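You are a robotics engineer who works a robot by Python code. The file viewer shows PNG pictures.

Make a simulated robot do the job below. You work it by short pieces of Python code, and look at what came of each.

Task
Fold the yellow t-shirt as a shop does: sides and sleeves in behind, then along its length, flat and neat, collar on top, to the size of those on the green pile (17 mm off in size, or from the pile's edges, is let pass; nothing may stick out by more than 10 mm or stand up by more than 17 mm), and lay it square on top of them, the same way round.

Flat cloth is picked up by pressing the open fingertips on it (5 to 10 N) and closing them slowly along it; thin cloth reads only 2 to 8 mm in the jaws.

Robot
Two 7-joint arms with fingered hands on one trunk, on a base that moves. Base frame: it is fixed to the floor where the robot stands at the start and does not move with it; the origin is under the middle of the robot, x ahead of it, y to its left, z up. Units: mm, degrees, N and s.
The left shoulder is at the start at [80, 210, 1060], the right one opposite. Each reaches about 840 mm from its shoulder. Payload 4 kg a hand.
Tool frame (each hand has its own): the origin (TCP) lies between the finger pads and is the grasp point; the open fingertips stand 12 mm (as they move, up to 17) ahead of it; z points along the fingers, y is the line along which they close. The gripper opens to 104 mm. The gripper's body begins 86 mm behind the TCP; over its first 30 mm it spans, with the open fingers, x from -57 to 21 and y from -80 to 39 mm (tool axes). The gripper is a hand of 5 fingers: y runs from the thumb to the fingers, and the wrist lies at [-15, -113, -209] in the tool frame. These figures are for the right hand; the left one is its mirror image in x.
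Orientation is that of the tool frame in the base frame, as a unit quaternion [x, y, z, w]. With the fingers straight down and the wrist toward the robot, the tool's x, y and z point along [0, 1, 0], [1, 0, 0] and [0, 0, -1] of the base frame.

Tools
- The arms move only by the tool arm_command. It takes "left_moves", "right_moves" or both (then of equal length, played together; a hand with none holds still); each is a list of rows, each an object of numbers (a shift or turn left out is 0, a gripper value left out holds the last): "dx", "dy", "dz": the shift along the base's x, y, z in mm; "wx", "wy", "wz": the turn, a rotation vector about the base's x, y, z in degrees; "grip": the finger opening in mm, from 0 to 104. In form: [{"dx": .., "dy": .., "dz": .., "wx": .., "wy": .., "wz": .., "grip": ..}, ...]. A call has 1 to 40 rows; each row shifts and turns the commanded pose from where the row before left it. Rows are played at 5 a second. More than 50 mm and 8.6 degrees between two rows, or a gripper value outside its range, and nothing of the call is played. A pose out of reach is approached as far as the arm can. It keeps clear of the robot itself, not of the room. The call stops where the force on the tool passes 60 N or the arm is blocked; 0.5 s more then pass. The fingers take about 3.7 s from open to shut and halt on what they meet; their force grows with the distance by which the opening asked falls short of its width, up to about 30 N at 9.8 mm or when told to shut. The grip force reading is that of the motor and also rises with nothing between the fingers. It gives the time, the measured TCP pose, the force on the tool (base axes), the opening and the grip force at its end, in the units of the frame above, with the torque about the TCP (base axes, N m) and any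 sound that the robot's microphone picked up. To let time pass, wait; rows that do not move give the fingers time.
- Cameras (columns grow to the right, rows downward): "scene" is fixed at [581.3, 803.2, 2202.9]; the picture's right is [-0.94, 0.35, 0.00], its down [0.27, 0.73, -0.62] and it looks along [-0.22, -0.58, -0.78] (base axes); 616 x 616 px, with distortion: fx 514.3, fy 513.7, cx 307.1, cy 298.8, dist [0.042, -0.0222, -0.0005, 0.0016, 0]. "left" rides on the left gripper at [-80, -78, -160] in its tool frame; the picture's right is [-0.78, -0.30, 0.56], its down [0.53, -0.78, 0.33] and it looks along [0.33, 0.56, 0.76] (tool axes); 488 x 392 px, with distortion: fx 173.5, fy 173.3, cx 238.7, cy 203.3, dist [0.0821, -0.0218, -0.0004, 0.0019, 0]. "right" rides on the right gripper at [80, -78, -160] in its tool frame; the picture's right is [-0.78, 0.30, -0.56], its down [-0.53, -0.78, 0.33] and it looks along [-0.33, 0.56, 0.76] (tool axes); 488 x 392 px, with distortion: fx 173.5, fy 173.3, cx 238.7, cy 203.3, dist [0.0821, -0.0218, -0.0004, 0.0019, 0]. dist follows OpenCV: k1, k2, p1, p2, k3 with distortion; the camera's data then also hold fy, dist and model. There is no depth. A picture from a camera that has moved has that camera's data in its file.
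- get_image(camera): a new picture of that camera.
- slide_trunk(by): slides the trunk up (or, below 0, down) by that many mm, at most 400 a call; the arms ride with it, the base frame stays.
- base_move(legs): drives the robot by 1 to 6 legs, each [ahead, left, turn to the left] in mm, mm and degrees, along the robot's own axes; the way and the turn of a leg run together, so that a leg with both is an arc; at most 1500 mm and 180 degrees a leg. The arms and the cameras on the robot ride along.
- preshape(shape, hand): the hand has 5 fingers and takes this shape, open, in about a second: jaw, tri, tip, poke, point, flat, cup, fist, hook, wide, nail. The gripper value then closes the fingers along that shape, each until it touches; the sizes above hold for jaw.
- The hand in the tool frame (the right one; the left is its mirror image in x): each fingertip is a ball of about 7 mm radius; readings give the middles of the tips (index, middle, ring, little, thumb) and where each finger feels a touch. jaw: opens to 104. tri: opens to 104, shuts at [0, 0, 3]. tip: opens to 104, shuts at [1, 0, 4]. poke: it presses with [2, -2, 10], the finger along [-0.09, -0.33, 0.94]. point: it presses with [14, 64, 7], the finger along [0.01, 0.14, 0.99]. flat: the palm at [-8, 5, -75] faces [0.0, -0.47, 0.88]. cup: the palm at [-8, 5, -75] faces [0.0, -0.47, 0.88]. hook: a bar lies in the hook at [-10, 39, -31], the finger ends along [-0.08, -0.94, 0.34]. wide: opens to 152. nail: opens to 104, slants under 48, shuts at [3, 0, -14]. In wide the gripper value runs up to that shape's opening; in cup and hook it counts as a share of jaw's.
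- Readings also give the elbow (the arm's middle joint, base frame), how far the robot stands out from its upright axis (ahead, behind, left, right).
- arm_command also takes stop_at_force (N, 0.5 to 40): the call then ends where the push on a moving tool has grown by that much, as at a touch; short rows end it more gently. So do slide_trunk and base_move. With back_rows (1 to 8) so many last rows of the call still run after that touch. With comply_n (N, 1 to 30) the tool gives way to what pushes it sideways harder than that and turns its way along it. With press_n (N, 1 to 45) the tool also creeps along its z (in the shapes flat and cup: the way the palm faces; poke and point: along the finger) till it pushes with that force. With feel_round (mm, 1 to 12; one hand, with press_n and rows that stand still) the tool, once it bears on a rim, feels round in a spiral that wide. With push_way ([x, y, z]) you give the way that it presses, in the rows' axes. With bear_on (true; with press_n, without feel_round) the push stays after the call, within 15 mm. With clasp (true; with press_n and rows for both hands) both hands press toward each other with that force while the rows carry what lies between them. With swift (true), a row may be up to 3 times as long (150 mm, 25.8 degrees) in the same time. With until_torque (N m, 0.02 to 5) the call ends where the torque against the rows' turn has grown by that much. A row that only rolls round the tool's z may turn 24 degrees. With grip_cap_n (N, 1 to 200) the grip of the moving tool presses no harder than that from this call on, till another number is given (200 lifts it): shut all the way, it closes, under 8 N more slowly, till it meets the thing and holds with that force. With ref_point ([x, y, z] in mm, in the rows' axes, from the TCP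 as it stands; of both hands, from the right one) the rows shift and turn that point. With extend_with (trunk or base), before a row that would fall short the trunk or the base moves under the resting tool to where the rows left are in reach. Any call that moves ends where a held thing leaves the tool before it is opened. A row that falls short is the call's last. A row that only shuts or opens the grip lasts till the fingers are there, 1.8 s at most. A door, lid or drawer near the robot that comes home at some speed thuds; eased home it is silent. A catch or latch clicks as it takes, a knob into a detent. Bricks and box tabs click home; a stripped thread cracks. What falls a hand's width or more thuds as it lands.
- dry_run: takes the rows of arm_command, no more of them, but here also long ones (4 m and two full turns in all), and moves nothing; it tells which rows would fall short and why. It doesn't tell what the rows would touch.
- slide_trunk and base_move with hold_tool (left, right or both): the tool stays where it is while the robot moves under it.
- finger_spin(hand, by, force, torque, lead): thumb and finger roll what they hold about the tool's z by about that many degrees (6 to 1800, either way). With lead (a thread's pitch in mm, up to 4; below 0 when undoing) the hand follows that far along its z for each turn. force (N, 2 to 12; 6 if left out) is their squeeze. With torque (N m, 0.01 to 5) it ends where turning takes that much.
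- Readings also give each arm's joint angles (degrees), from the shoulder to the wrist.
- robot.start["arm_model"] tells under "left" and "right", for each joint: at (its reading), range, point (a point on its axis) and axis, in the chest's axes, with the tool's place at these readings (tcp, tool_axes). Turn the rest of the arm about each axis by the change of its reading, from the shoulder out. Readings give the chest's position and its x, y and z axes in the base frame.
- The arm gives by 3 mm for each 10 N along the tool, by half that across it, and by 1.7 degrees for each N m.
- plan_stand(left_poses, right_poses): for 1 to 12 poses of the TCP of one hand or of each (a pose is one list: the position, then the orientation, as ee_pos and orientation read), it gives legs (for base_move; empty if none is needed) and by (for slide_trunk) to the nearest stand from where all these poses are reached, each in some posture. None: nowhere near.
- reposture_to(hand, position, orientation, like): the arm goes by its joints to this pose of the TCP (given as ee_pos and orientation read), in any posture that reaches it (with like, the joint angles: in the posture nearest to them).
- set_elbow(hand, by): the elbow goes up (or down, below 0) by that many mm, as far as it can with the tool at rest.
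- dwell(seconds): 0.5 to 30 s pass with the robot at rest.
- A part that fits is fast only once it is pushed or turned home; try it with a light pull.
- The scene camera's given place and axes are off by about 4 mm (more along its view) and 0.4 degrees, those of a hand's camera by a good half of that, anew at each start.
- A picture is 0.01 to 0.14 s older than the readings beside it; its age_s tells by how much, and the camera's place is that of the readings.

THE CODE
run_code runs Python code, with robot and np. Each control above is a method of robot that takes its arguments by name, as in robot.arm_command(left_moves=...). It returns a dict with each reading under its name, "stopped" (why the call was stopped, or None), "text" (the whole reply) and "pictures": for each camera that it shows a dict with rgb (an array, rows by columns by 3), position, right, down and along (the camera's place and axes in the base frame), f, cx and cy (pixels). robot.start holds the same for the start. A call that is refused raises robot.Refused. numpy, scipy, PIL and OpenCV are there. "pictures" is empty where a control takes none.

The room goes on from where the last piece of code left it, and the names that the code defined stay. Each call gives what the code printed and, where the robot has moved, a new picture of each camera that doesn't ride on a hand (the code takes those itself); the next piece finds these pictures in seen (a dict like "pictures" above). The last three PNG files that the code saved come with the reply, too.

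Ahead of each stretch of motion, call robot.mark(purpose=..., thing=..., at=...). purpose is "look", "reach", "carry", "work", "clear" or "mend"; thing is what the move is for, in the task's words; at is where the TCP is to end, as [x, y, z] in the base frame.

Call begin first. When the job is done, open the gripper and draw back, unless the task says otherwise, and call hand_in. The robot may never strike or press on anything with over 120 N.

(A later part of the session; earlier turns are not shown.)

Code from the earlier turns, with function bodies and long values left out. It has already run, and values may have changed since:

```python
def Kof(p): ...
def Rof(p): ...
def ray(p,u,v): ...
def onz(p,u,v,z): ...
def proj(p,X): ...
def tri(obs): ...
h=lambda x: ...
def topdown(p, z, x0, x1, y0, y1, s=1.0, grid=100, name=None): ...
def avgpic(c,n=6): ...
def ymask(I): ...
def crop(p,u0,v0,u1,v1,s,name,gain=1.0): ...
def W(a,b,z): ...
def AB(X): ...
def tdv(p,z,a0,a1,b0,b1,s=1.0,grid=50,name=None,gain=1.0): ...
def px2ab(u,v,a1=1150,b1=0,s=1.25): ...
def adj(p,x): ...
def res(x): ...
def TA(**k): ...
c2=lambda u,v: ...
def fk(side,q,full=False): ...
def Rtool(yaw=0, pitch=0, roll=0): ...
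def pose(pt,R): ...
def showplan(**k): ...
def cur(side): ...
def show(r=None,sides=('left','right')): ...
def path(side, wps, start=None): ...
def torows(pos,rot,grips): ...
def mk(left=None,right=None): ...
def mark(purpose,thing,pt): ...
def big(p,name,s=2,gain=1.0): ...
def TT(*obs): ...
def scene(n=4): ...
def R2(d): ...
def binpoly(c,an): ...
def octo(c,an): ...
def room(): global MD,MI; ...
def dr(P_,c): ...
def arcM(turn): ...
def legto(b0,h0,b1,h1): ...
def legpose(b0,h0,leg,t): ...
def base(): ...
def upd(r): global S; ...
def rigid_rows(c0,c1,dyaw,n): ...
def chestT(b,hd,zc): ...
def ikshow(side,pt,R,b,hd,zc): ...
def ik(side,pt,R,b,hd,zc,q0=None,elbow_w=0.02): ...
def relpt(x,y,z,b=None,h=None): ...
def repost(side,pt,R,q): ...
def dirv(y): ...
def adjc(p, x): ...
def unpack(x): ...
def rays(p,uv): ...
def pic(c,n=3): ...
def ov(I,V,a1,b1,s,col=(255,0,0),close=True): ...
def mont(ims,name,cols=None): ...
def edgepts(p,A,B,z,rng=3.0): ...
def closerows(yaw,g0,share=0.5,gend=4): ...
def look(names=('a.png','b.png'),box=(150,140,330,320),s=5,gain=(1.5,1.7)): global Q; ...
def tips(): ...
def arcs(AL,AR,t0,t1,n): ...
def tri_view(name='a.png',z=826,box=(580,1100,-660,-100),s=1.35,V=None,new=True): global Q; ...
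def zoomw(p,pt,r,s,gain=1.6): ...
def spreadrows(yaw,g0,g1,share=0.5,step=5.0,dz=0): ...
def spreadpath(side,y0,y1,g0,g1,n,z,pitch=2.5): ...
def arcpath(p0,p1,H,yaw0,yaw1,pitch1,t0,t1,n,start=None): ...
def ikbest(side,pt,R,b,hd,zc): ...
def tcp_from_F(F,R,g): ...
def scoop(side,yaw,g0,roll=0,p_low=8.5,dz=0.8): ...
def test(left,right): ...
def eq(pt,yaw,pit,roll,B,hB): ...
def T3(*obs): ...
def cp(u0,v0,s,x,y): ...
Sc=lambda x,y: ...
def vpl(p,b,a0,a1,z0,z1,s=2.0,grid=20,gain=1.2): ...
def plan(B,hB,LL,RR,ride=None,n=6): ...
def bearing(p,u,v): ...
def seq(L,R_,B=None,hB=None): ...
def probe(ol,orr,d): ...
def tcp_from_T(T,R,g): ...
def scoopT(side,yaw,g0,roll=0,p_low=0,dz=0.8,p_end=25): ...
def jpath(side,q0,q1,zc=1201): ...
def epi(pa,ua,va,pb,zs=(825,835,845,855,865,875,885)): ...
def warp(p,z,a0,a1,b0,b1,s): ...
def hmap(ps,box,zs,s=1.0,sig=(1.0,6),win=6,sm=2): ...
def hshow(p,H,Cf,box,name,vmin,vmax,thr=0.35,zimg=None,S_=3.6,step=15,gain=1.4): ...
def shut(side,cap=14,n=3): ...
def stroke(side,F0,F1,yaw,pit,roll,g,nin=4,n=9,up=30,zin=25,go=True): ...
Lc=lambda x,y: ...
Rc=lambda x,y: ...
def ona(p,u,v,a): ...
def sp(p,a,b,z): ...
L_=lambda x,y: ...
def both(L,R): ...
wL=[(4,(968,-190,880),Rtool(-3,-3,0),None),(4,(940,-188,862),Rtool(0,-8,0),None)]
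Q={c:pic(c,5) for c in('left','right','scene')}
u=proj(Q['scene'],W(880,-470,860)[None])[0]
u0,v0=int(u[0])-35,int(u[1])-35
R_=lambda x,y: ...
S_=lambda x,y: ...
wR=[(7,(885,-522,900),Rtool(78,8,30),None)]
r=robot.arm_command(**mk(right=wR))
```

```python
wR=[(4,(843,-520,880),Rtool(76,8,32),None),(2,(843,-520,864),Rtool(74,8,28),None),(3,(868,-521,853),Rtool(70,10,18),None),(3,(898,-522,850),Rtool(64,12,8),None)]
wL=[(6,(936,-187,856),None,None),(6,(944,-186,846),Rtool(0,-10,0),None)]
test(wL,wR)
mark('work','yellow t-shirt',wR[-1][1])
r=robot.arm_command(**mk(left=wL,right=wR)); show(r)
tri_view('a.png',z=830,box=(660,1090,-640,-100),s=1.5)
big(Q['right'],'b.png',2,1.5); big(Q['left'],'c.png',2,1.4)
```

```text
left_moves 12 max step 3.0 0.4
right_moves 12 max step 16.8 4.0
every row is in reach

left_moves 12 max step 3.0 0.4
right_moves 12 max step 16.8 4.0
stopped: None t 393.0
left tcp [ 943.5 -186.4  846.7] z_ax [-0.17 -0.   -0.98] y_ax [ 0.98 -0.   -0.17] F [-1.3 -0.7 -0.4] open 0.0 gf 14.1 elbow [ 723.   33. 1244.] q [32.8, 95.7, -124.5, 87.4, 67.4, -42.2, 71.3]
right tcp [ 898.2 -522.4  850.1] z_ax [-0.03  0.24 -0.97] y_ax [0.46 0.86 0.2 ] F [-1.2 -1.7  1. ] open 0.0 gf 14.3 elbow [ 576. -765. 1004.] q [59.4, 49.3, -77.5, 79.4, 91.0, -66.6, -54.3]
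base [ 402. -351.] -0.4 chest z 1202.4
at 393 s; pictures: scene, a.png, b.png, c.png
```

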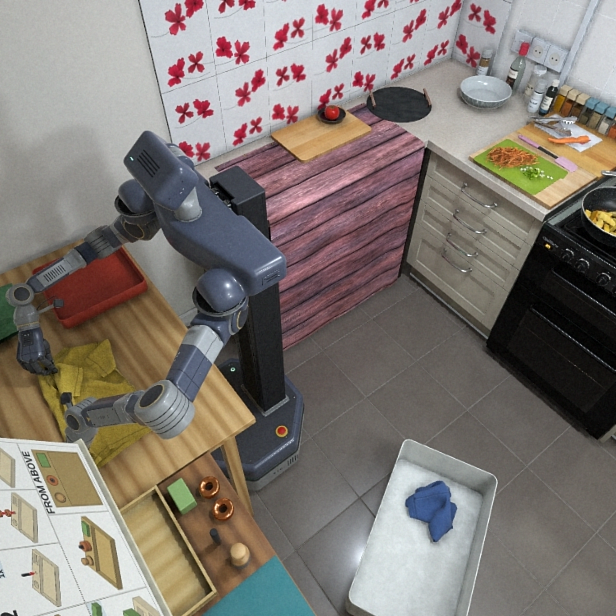

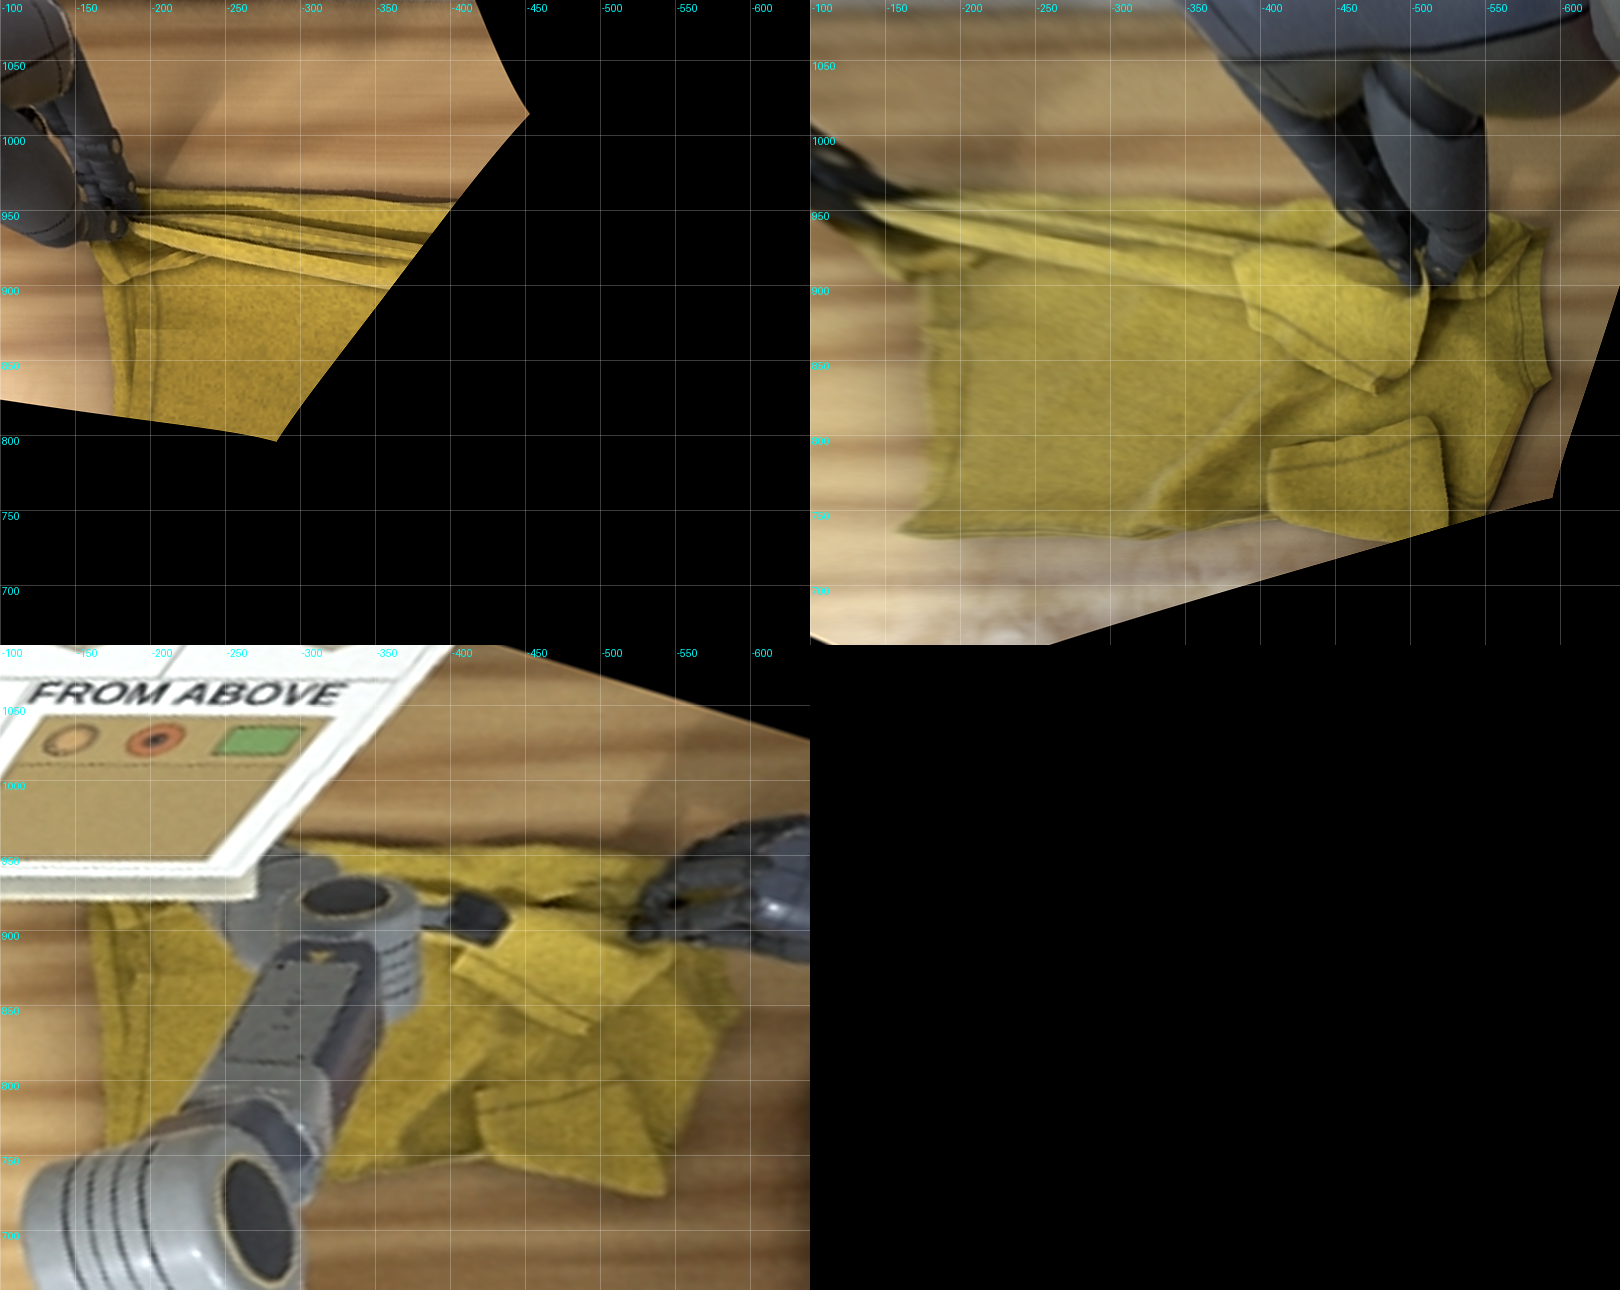

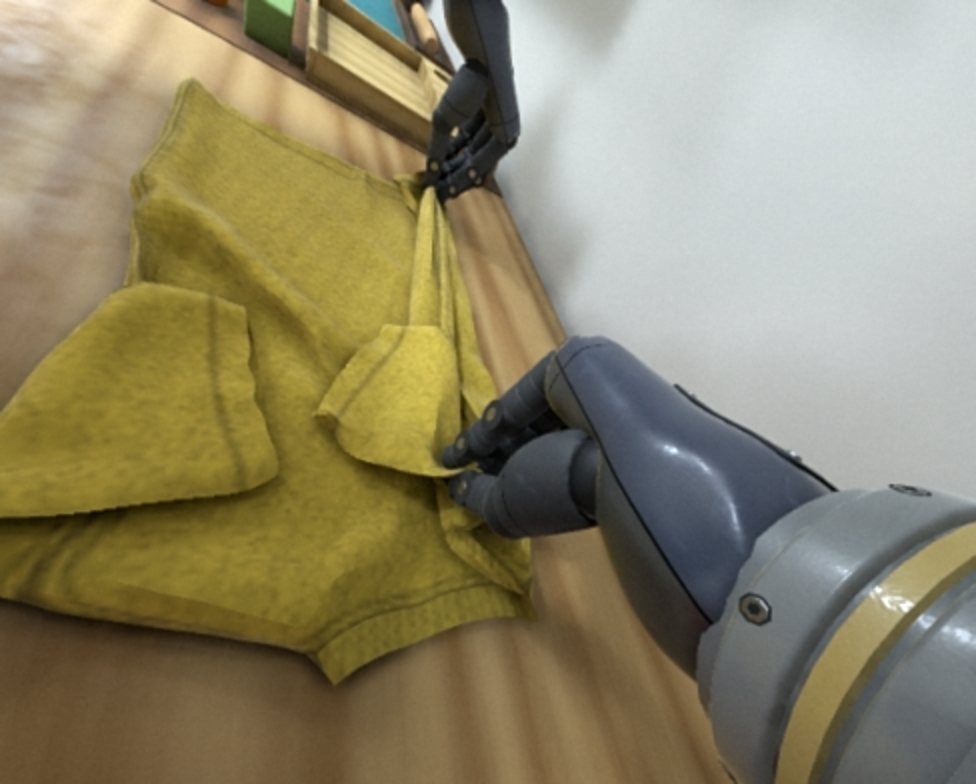

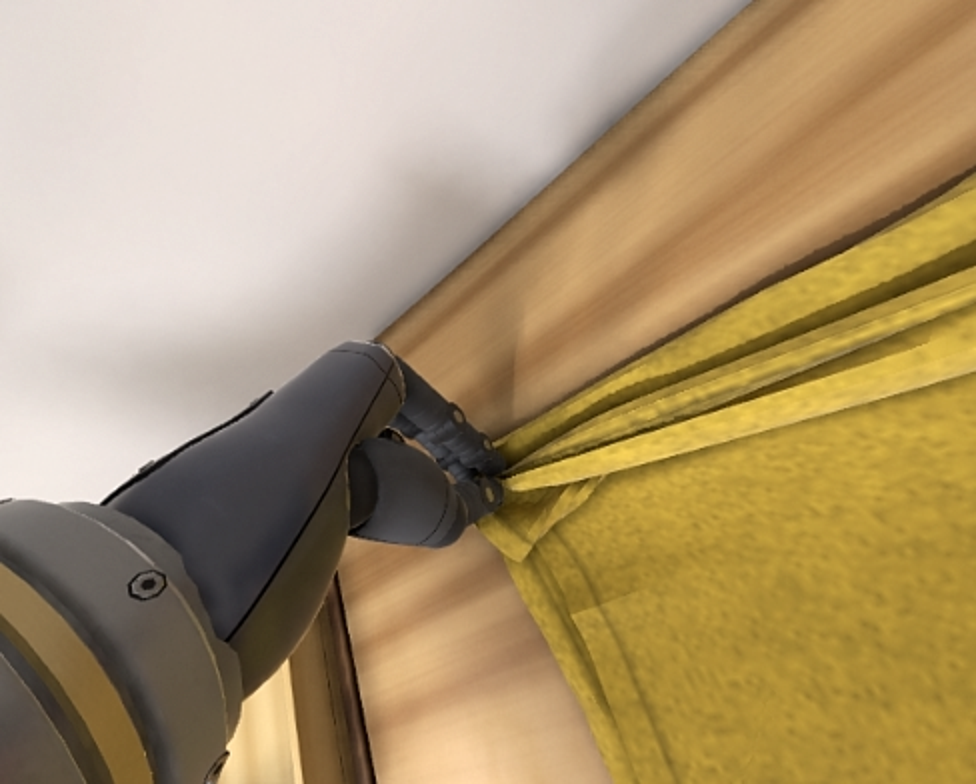

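```python
wR=[(3,(945,-522,874),Rtool(52,13,4),None),(3,(990,-522,880),Rtool(42,14,0),None),(3,(1022,-521,868),Rtool(36,15,0),None)]
wL=[(4,(975,-186,860),Rtool(0,-4,0),None),(5,(1008,-185,852),Rtool(0,3,0),None)]
test(wL,wR)
mark('mend','yellow t-shirt',wR[-1][1])
r=robot.arm_command(**mk(left=wL,right=wR)); show(r)
tri_view('a.png',z=830,box=(660,1090,-640,-100),s=1.5)
big(Q['right'],'b.png',2,1.5); big(Q['left'],'c.png',2,1.4)
```

```text
left_moves 9 max step 9.8 1.5
right_moves 9 max step 18.9 4.1
every row is in reach

left_moves 9 max step 9.8 1.5
right_moves 9 max step 18.9 4.1
stopped: None t 395.3
left tcp [1007.5 -185.2  851.5] z_ax [ 0.05  0.   -1.  ] y_ax [1.   0.   0.05] F [-1.6  0.5 -2.1] open 0.0 gf 14.4 elbow [ 729.   28. 1223.] q [31.5, 91.7, -123.9, 81.9, 48.0, -39.0, 82.6]
right tcp [1021.7 -520.5  868.5] z_ax [ 0.21  0.15 -0.97] y_ax [0.78 0.57 0.26] F [-0.4 -1.8 -0.1] open 0.0 gf 14.4 elbow [ 620. -747. 1014.] q [47.8, 51.9, -73.8, 75.1, 67.7, -43.4, -23.7]
base [ 402. -351.] -0.4 chest z 1202.8
at 395 s; pictures: scene, a.png, b.png, c.png
```

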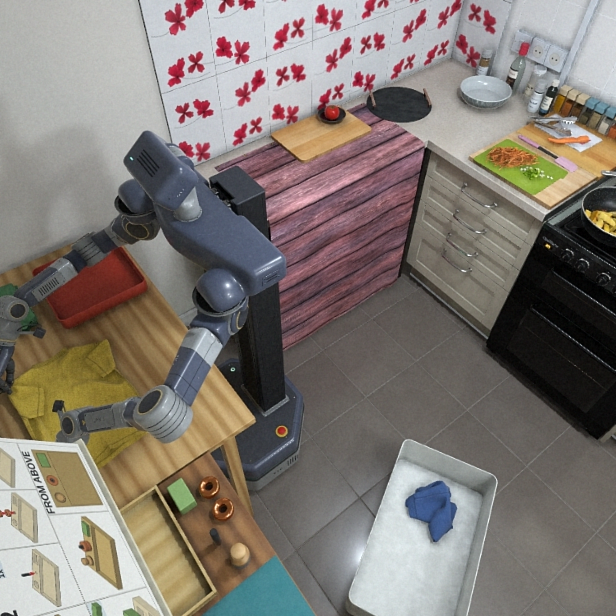

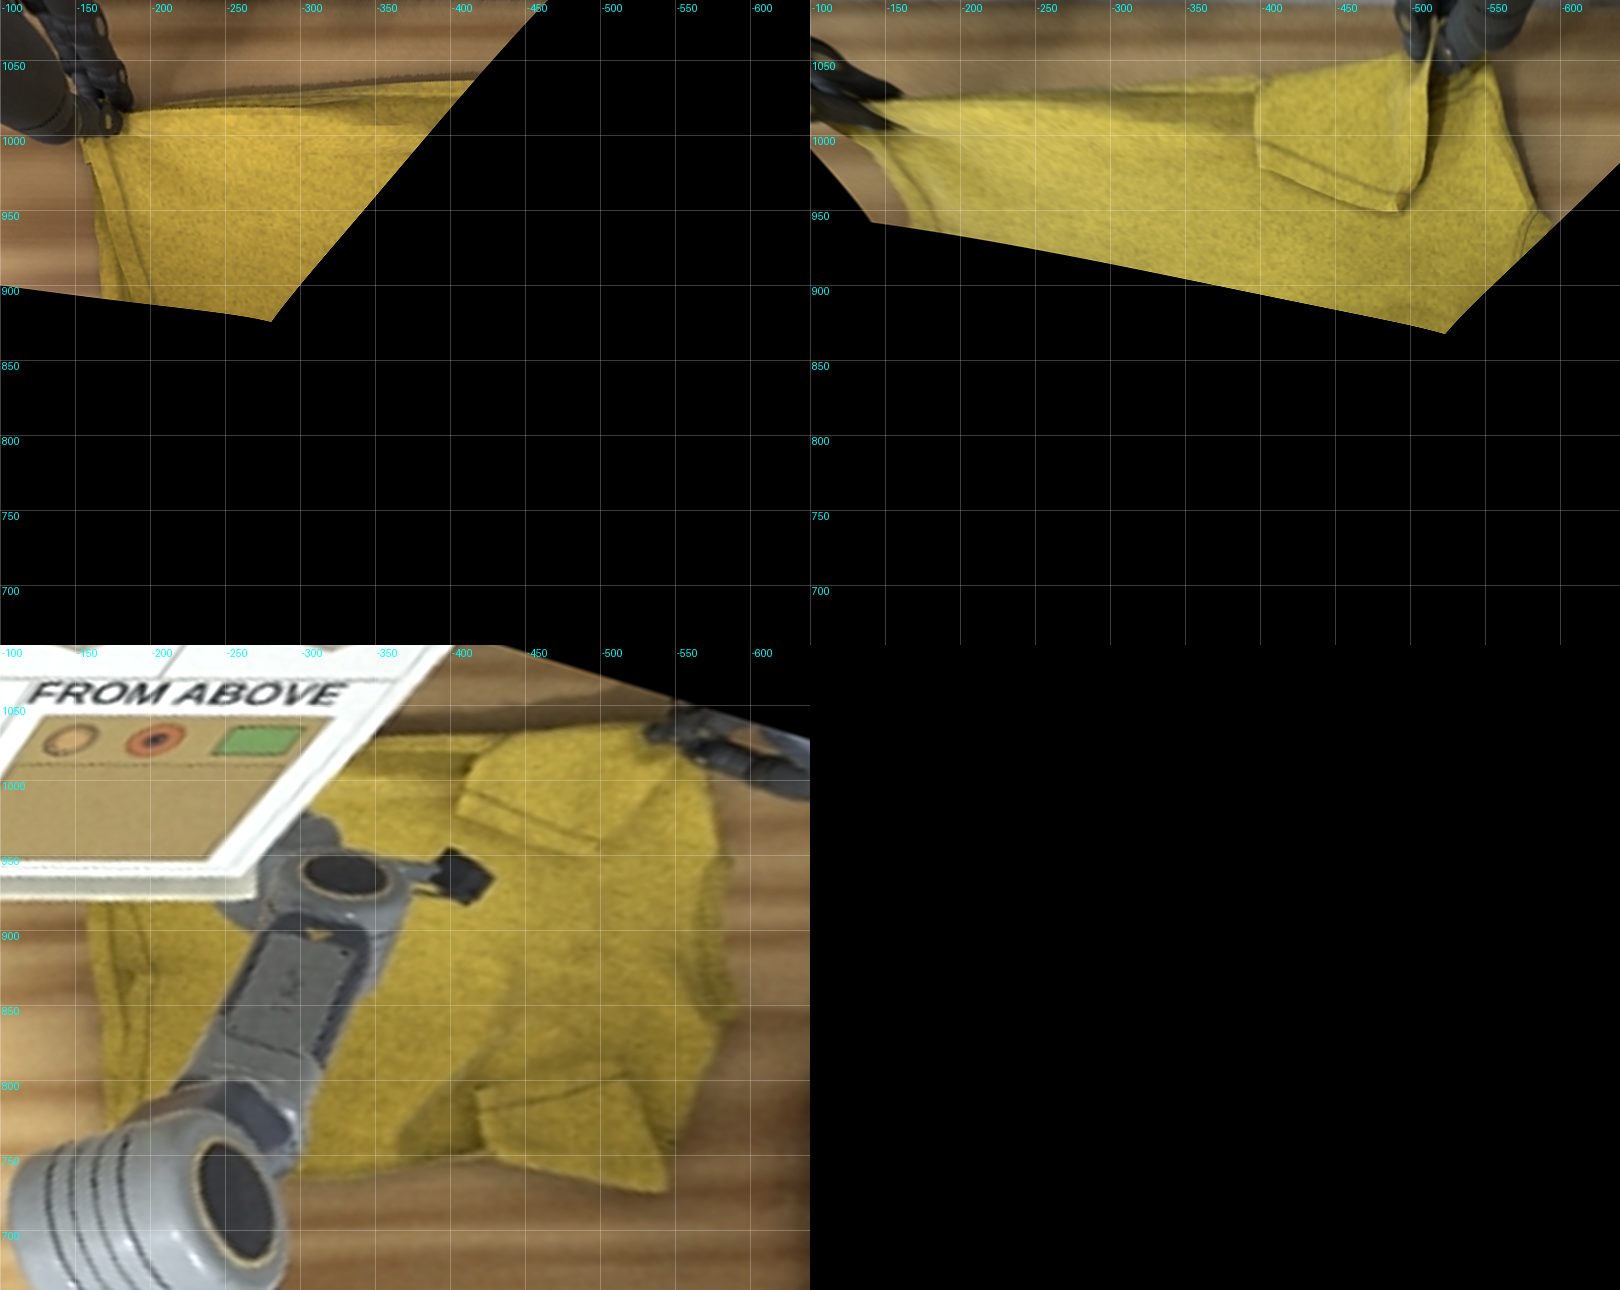

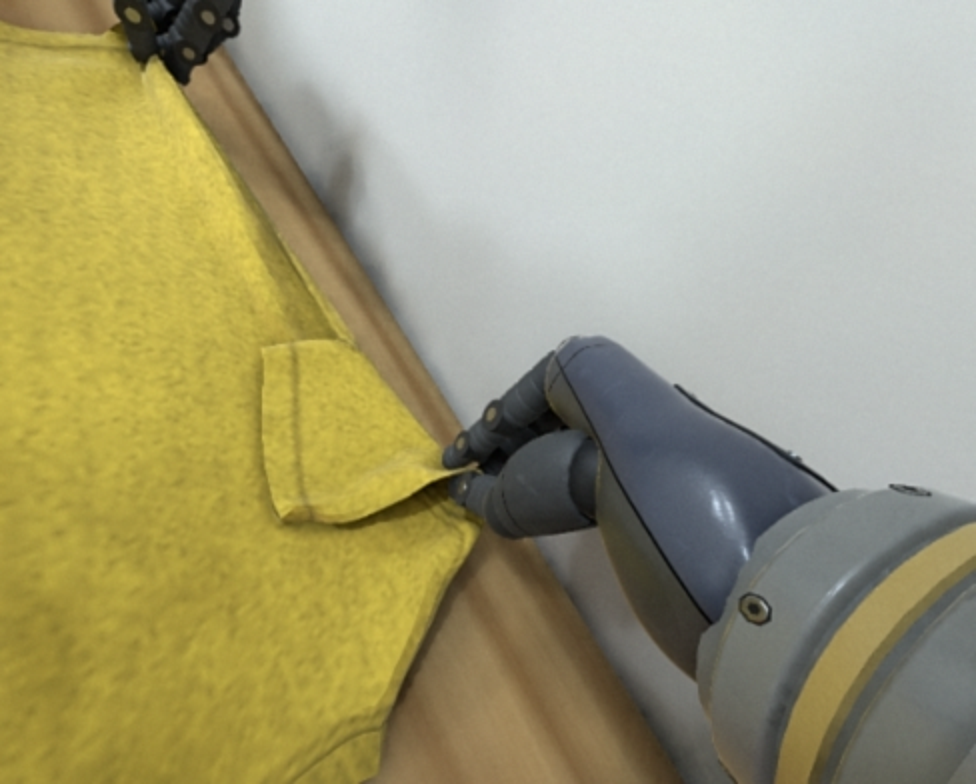

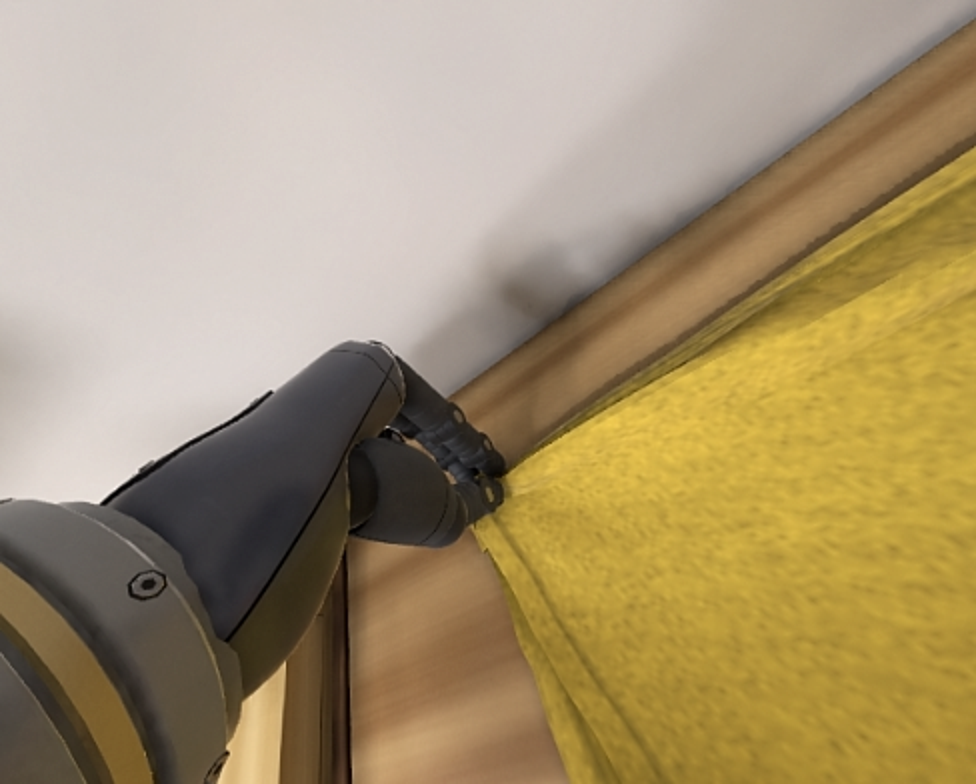

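```python
wR=[(3,(990,-521,864),Rtool(46,12,10),None),(6,(925,-523,858),Rtool(58,10,16),None)]
wL=[(3,(995,-185,853),Rtool(0,-3,0),None),(6,(962,-184,850),Rtool(0,-14,0),None)]
test(wL,wR)
mark('work','yellow t-shirt',wR[-1][1])
r=robot.arm_command(**mk(left=wL,right=wR)); show(r)
tri_view('a.png',z=830,box=(660,1090,-640,-100),s=1.5)
big(Q['right'],'b.png',2,1.5); big(Q['left'],'c.png',2,1.4)
```

```text
left_moves 9 max step 6.3 1.9
right_moves 9 max step 11.0 4.8
every row is in reach

left_moves 9 max step 6.3 1.9
right_moves 9 max step 11.0 4.8
stopped: None t 397.6
left tcp [ 962.3 -183.7  850.1] z_ax [-0.24 -0.   -0.97] y_ax [ 0.97  0.   -0.24] F [ 1.6  0.5 -1.6] open 0.0 gf 14.3 elbow [ 732.   21. 1245.] q [30.0, 95.8, -124.0, 79.3, 80.4, -43.4, 59.0]
right tcp [ 925.4 -523.3  858.3] z_ax [-0.14  0.29 -0.95] y_ax [0.56 0.81 0.17] F [-0.2 -0.9  0.9] open 0.0 gf 13.6 elbow [ 608. -757. 1015.] q [51.6, 52.5, -71.8, 69.8, 93.9, -69.4, -48.0]
base [ 402. -351.] -0.4 chest z 1202.8
at 398 s; pictures: scene, a.png, b.png, c.png
```

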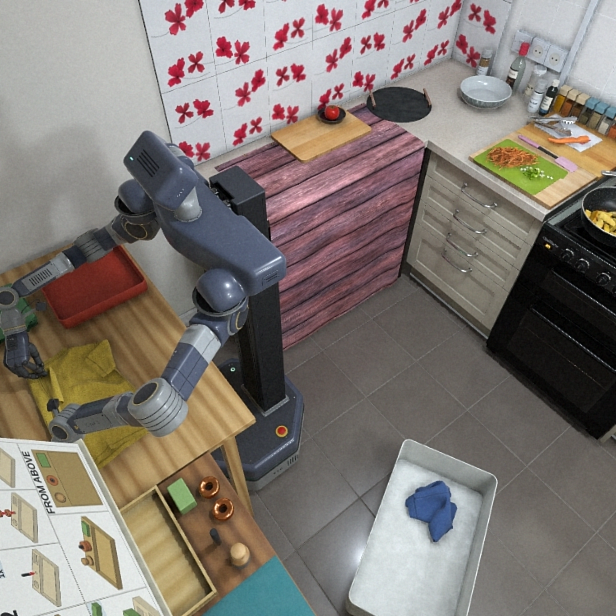

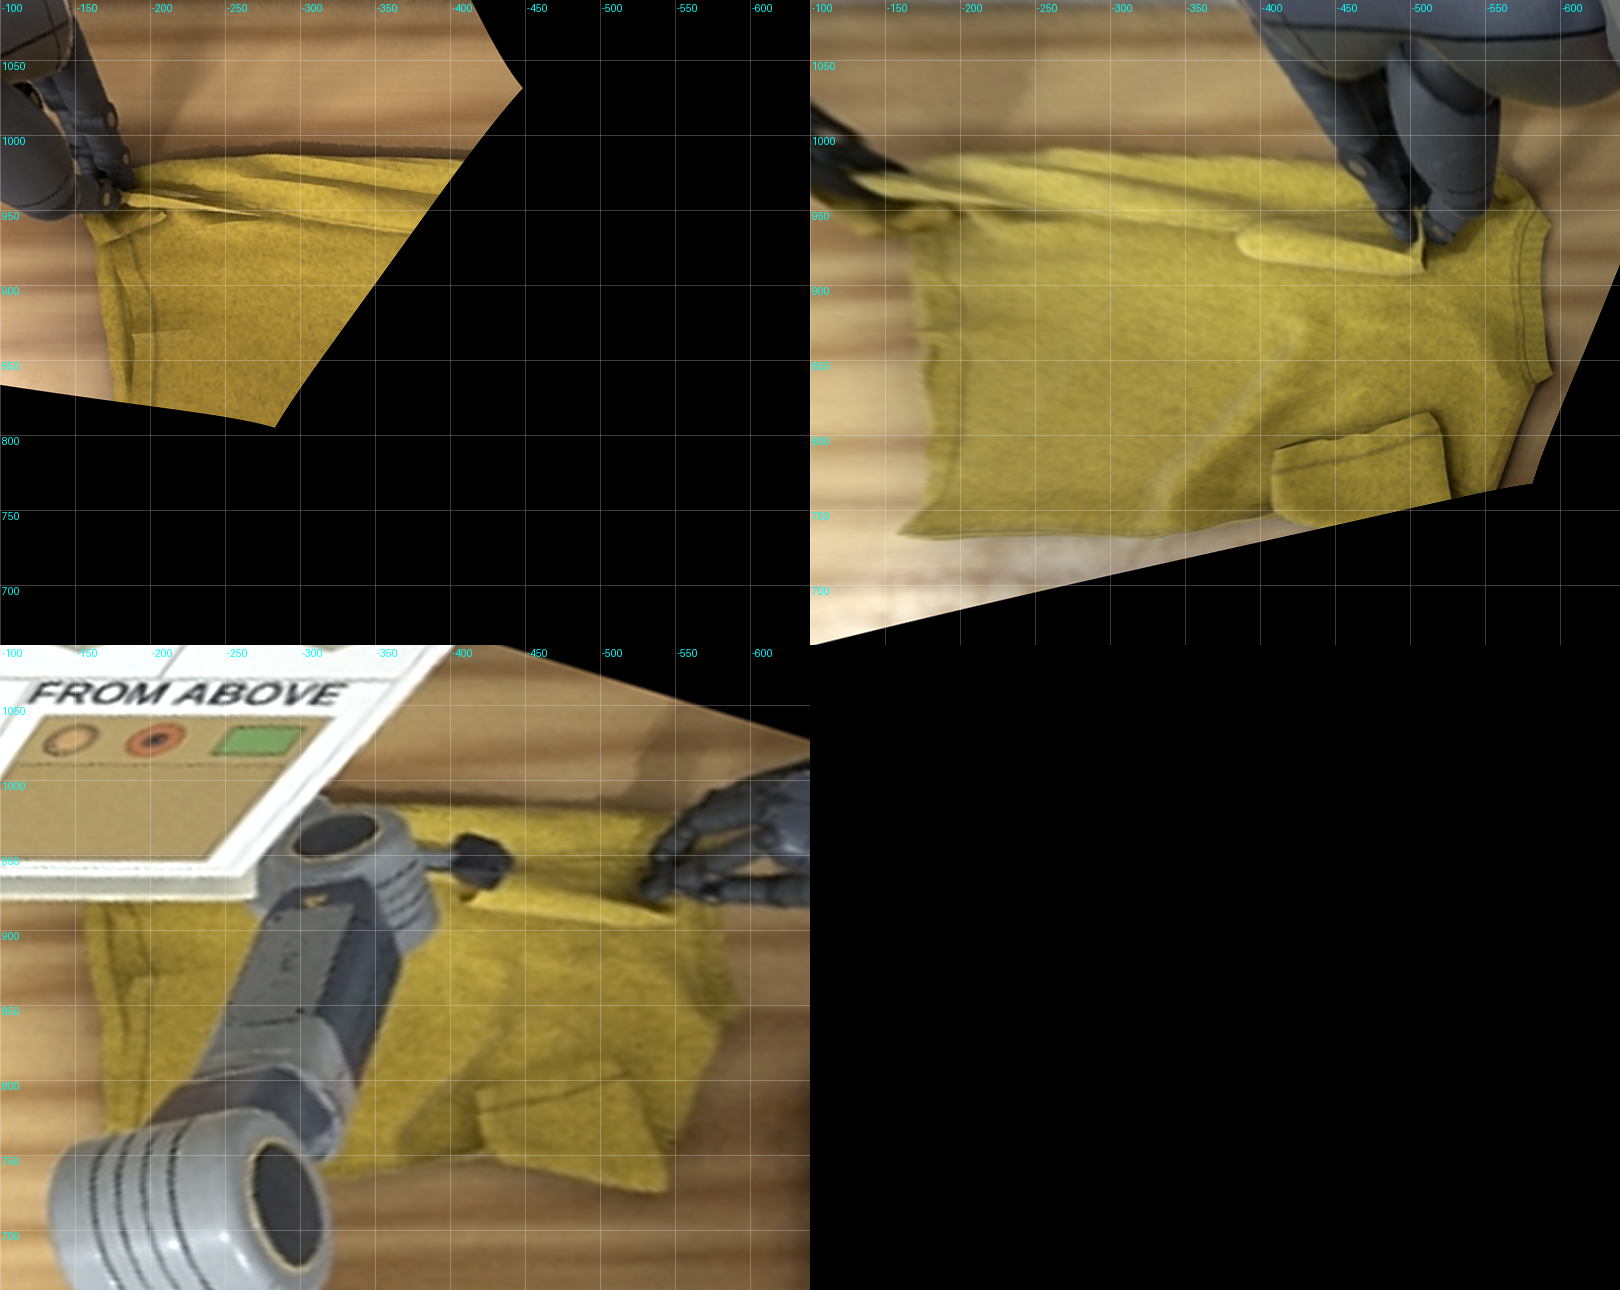

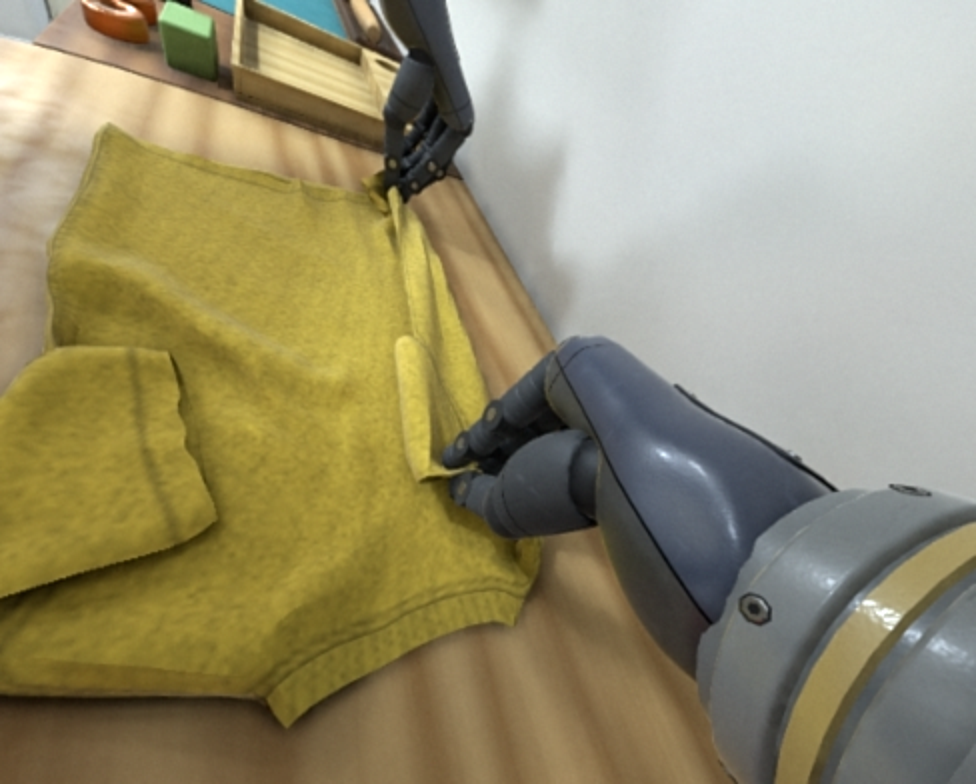

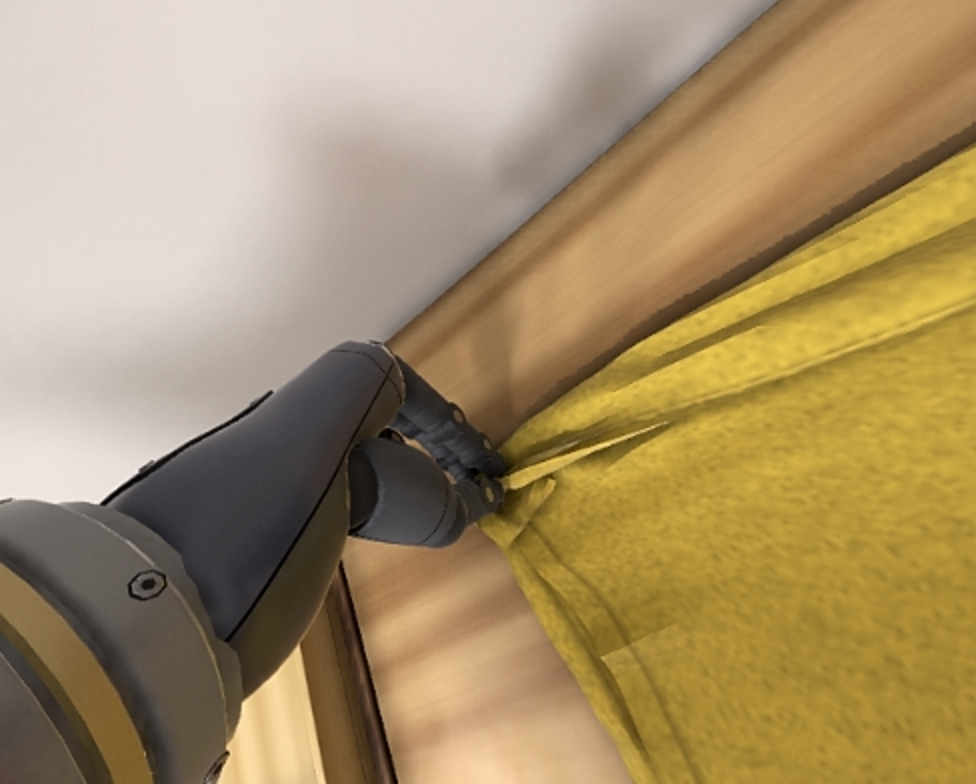

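```python
wR=[(3,(960,-522,866),Rtool(54,11,14),None),(4,(1018,-521,864),Rtool(44,14,4),None)]
test(None,wR)
mark('mend','yellow t-shirt',wR[-1][1])
r=robot.arm_command(**mk(right=wR)); show(r,('right',))
tri_view('a.png',z=834,box=(840,1090,-620,-340),s=2.8)
crop(Q['right'],110,150,290,310,6,'b.png',1.6)
```

```text
right_moves 7 max step 15.8 3.7
every row is in reach
right fingertips at the last pose, as now bent (base frame): [[1121.0, -182.0, 861.0], [1139.0, -192.0, 859.0], [1151.0, -202.0, 861.0], [1166.0, -210.0, 872.0], [1125.0, -195.0, 858.0]]
right_moves 7 max step 15.8 3.7
stopped: None t 399.5
right tcp [1018.3 -520.8  863.4] z_ax [ 0.12  0.22 -0.97] y_ax [0.72 0.66 0.24] F [-1.3 -2.3 -0.4] open 0.0 gf 14.0 elbow [ 633. -744. 1020.] q [45.2, 53.8, -70.5, 67.4, 82.2, -49.6, -38.7]
base [ 402. -351.] -0.4 chest z 1202.4
at 400 s; pictures: scene, a.png, b.png
```

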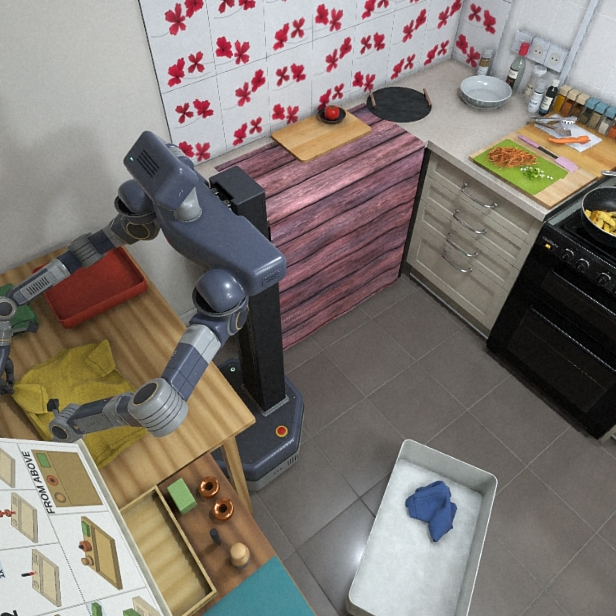

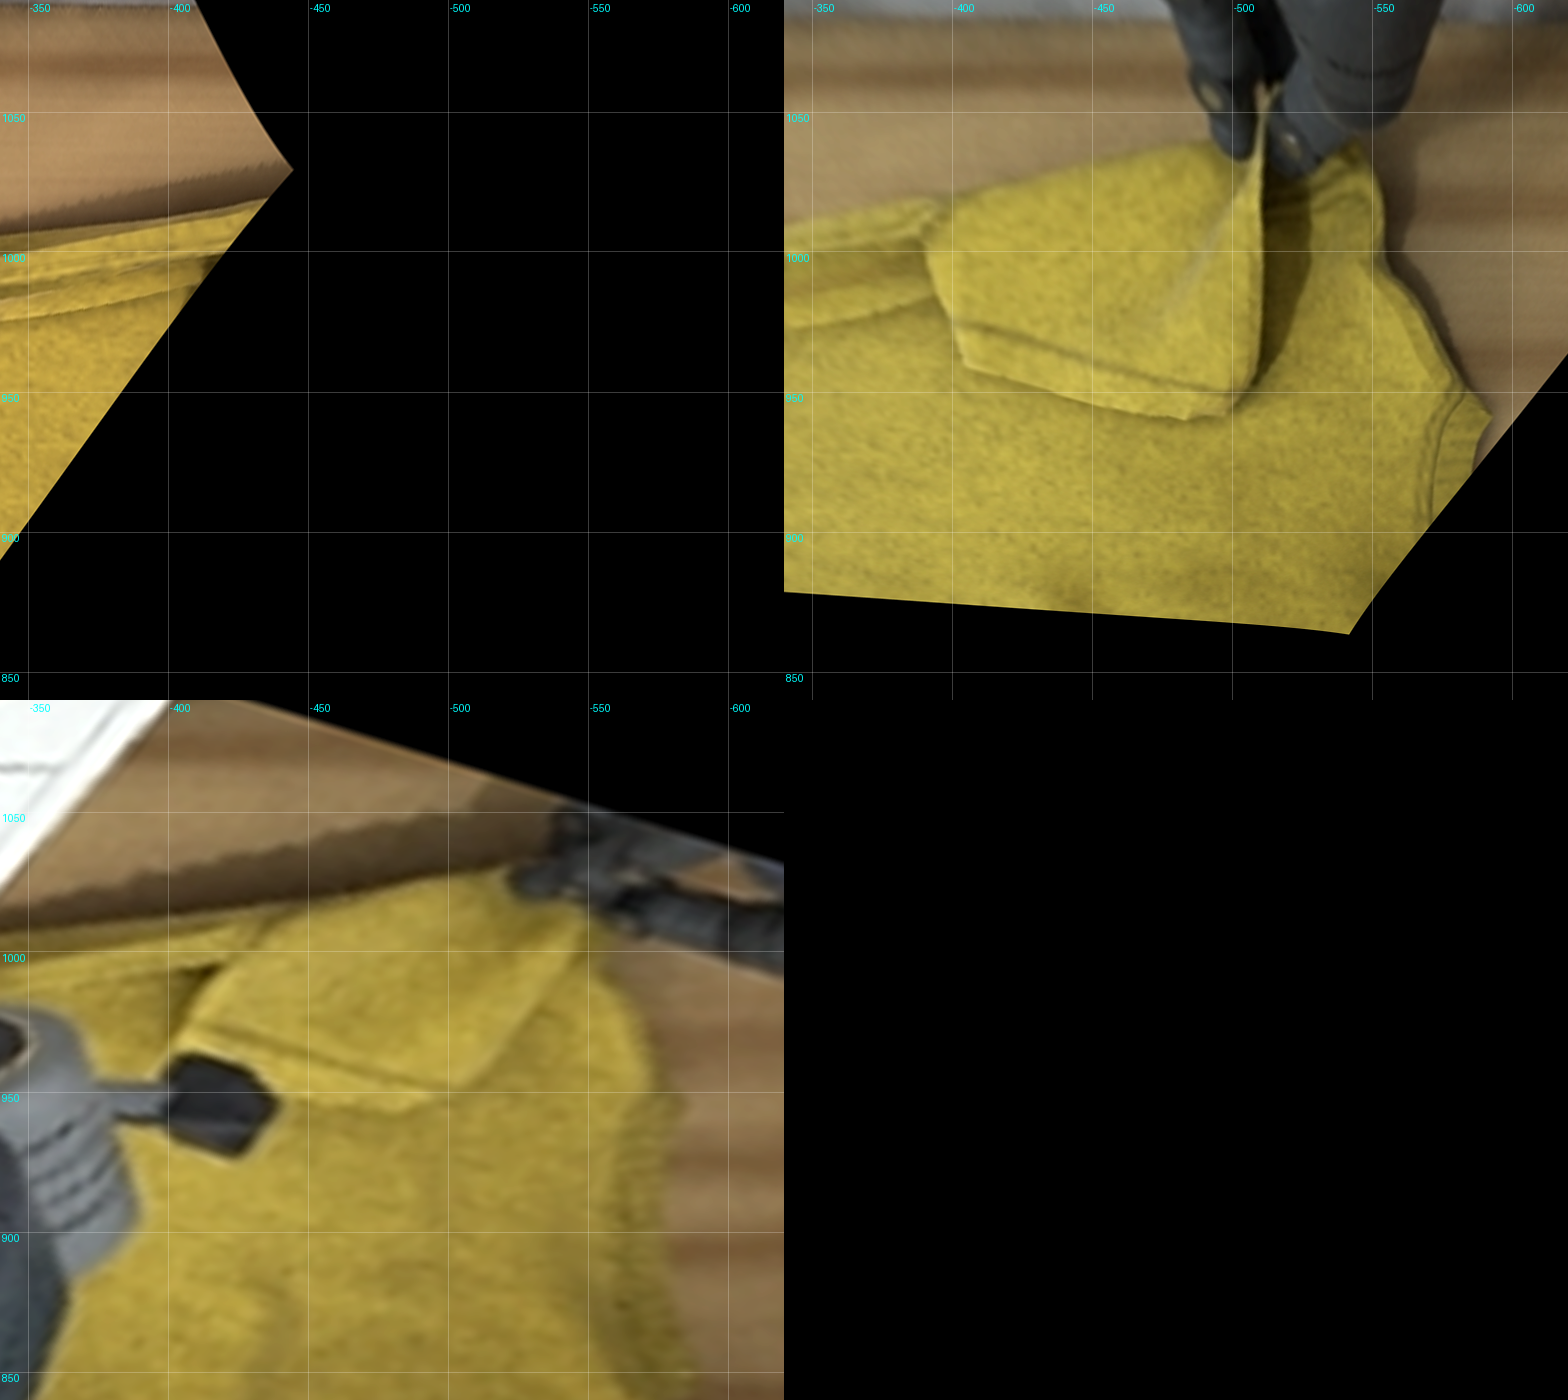

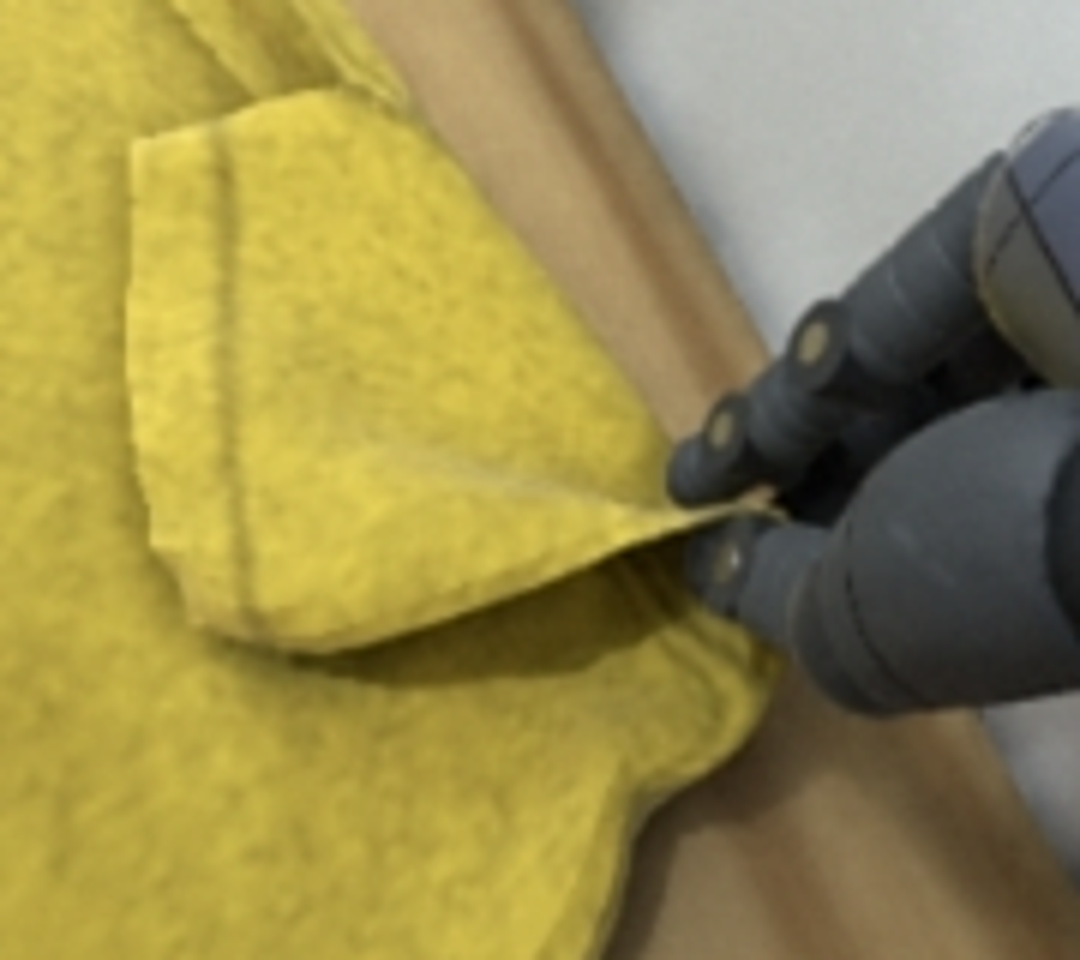

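```python
p,Rr=cur('right'); T=p+AB(Rr@np.array([0,-8,2.2])); print(T)
R1=Rtool(48,15,3);R2=Rtool(62,19,2);R3=Rtool(78,22,0)
wR=[(2,tcp_from_T(T+[0,2,-3],R1,22),R1,24),(3,tcp_from_T((996,-513,846),R2,24),R2,None),(4,tcp_from_T((968,-500,835),R3,24),R3,None)]
test(None,wR)
mark('mend','yellow t-shirt',wR[-1][1])
r=robot.arm_command(**mk(right=wR)); show(r,('right',))
tri_view('a.png',z=834,box=(840,1090,-620,-340),s=2.8)
crop(Q['right'],140,150,320,310,6,'b.png',1.6)
```

```text
[1012.85243463 -525.55823506  859.35561028]
right_moves 9 max step 10.1 4.8
every row is in reach
right fingertips at the last pose, as now bent (base frame): [[1063.0, -165.0, 841.0], [1083.0, -162.0, 841.0], [1099.0, -164.0, 844.0], [1115.0, -165.0, 856.0], [1074.0, -173.0, 838.0]]
right_moves 9 max step 10.1 4.8
stopped: None t 401.7
right tcp [ 971.4 -482.9  843.6] z_ax [ 0.08  0.37 -0.93] y_ax [0.19 0.91 0.38] F [-0.  -2.7  0.2] open 26.6 gf 0.2 elbow [ 650. -717. 1010.] q [37.7, 51.8, -62.8, 52.5, 103.7, -71.1, -84.9]
base [ 402. -351.] -0.4 chest z 1202.1
at 402 s; pictures: scene, a.png, b.png
```

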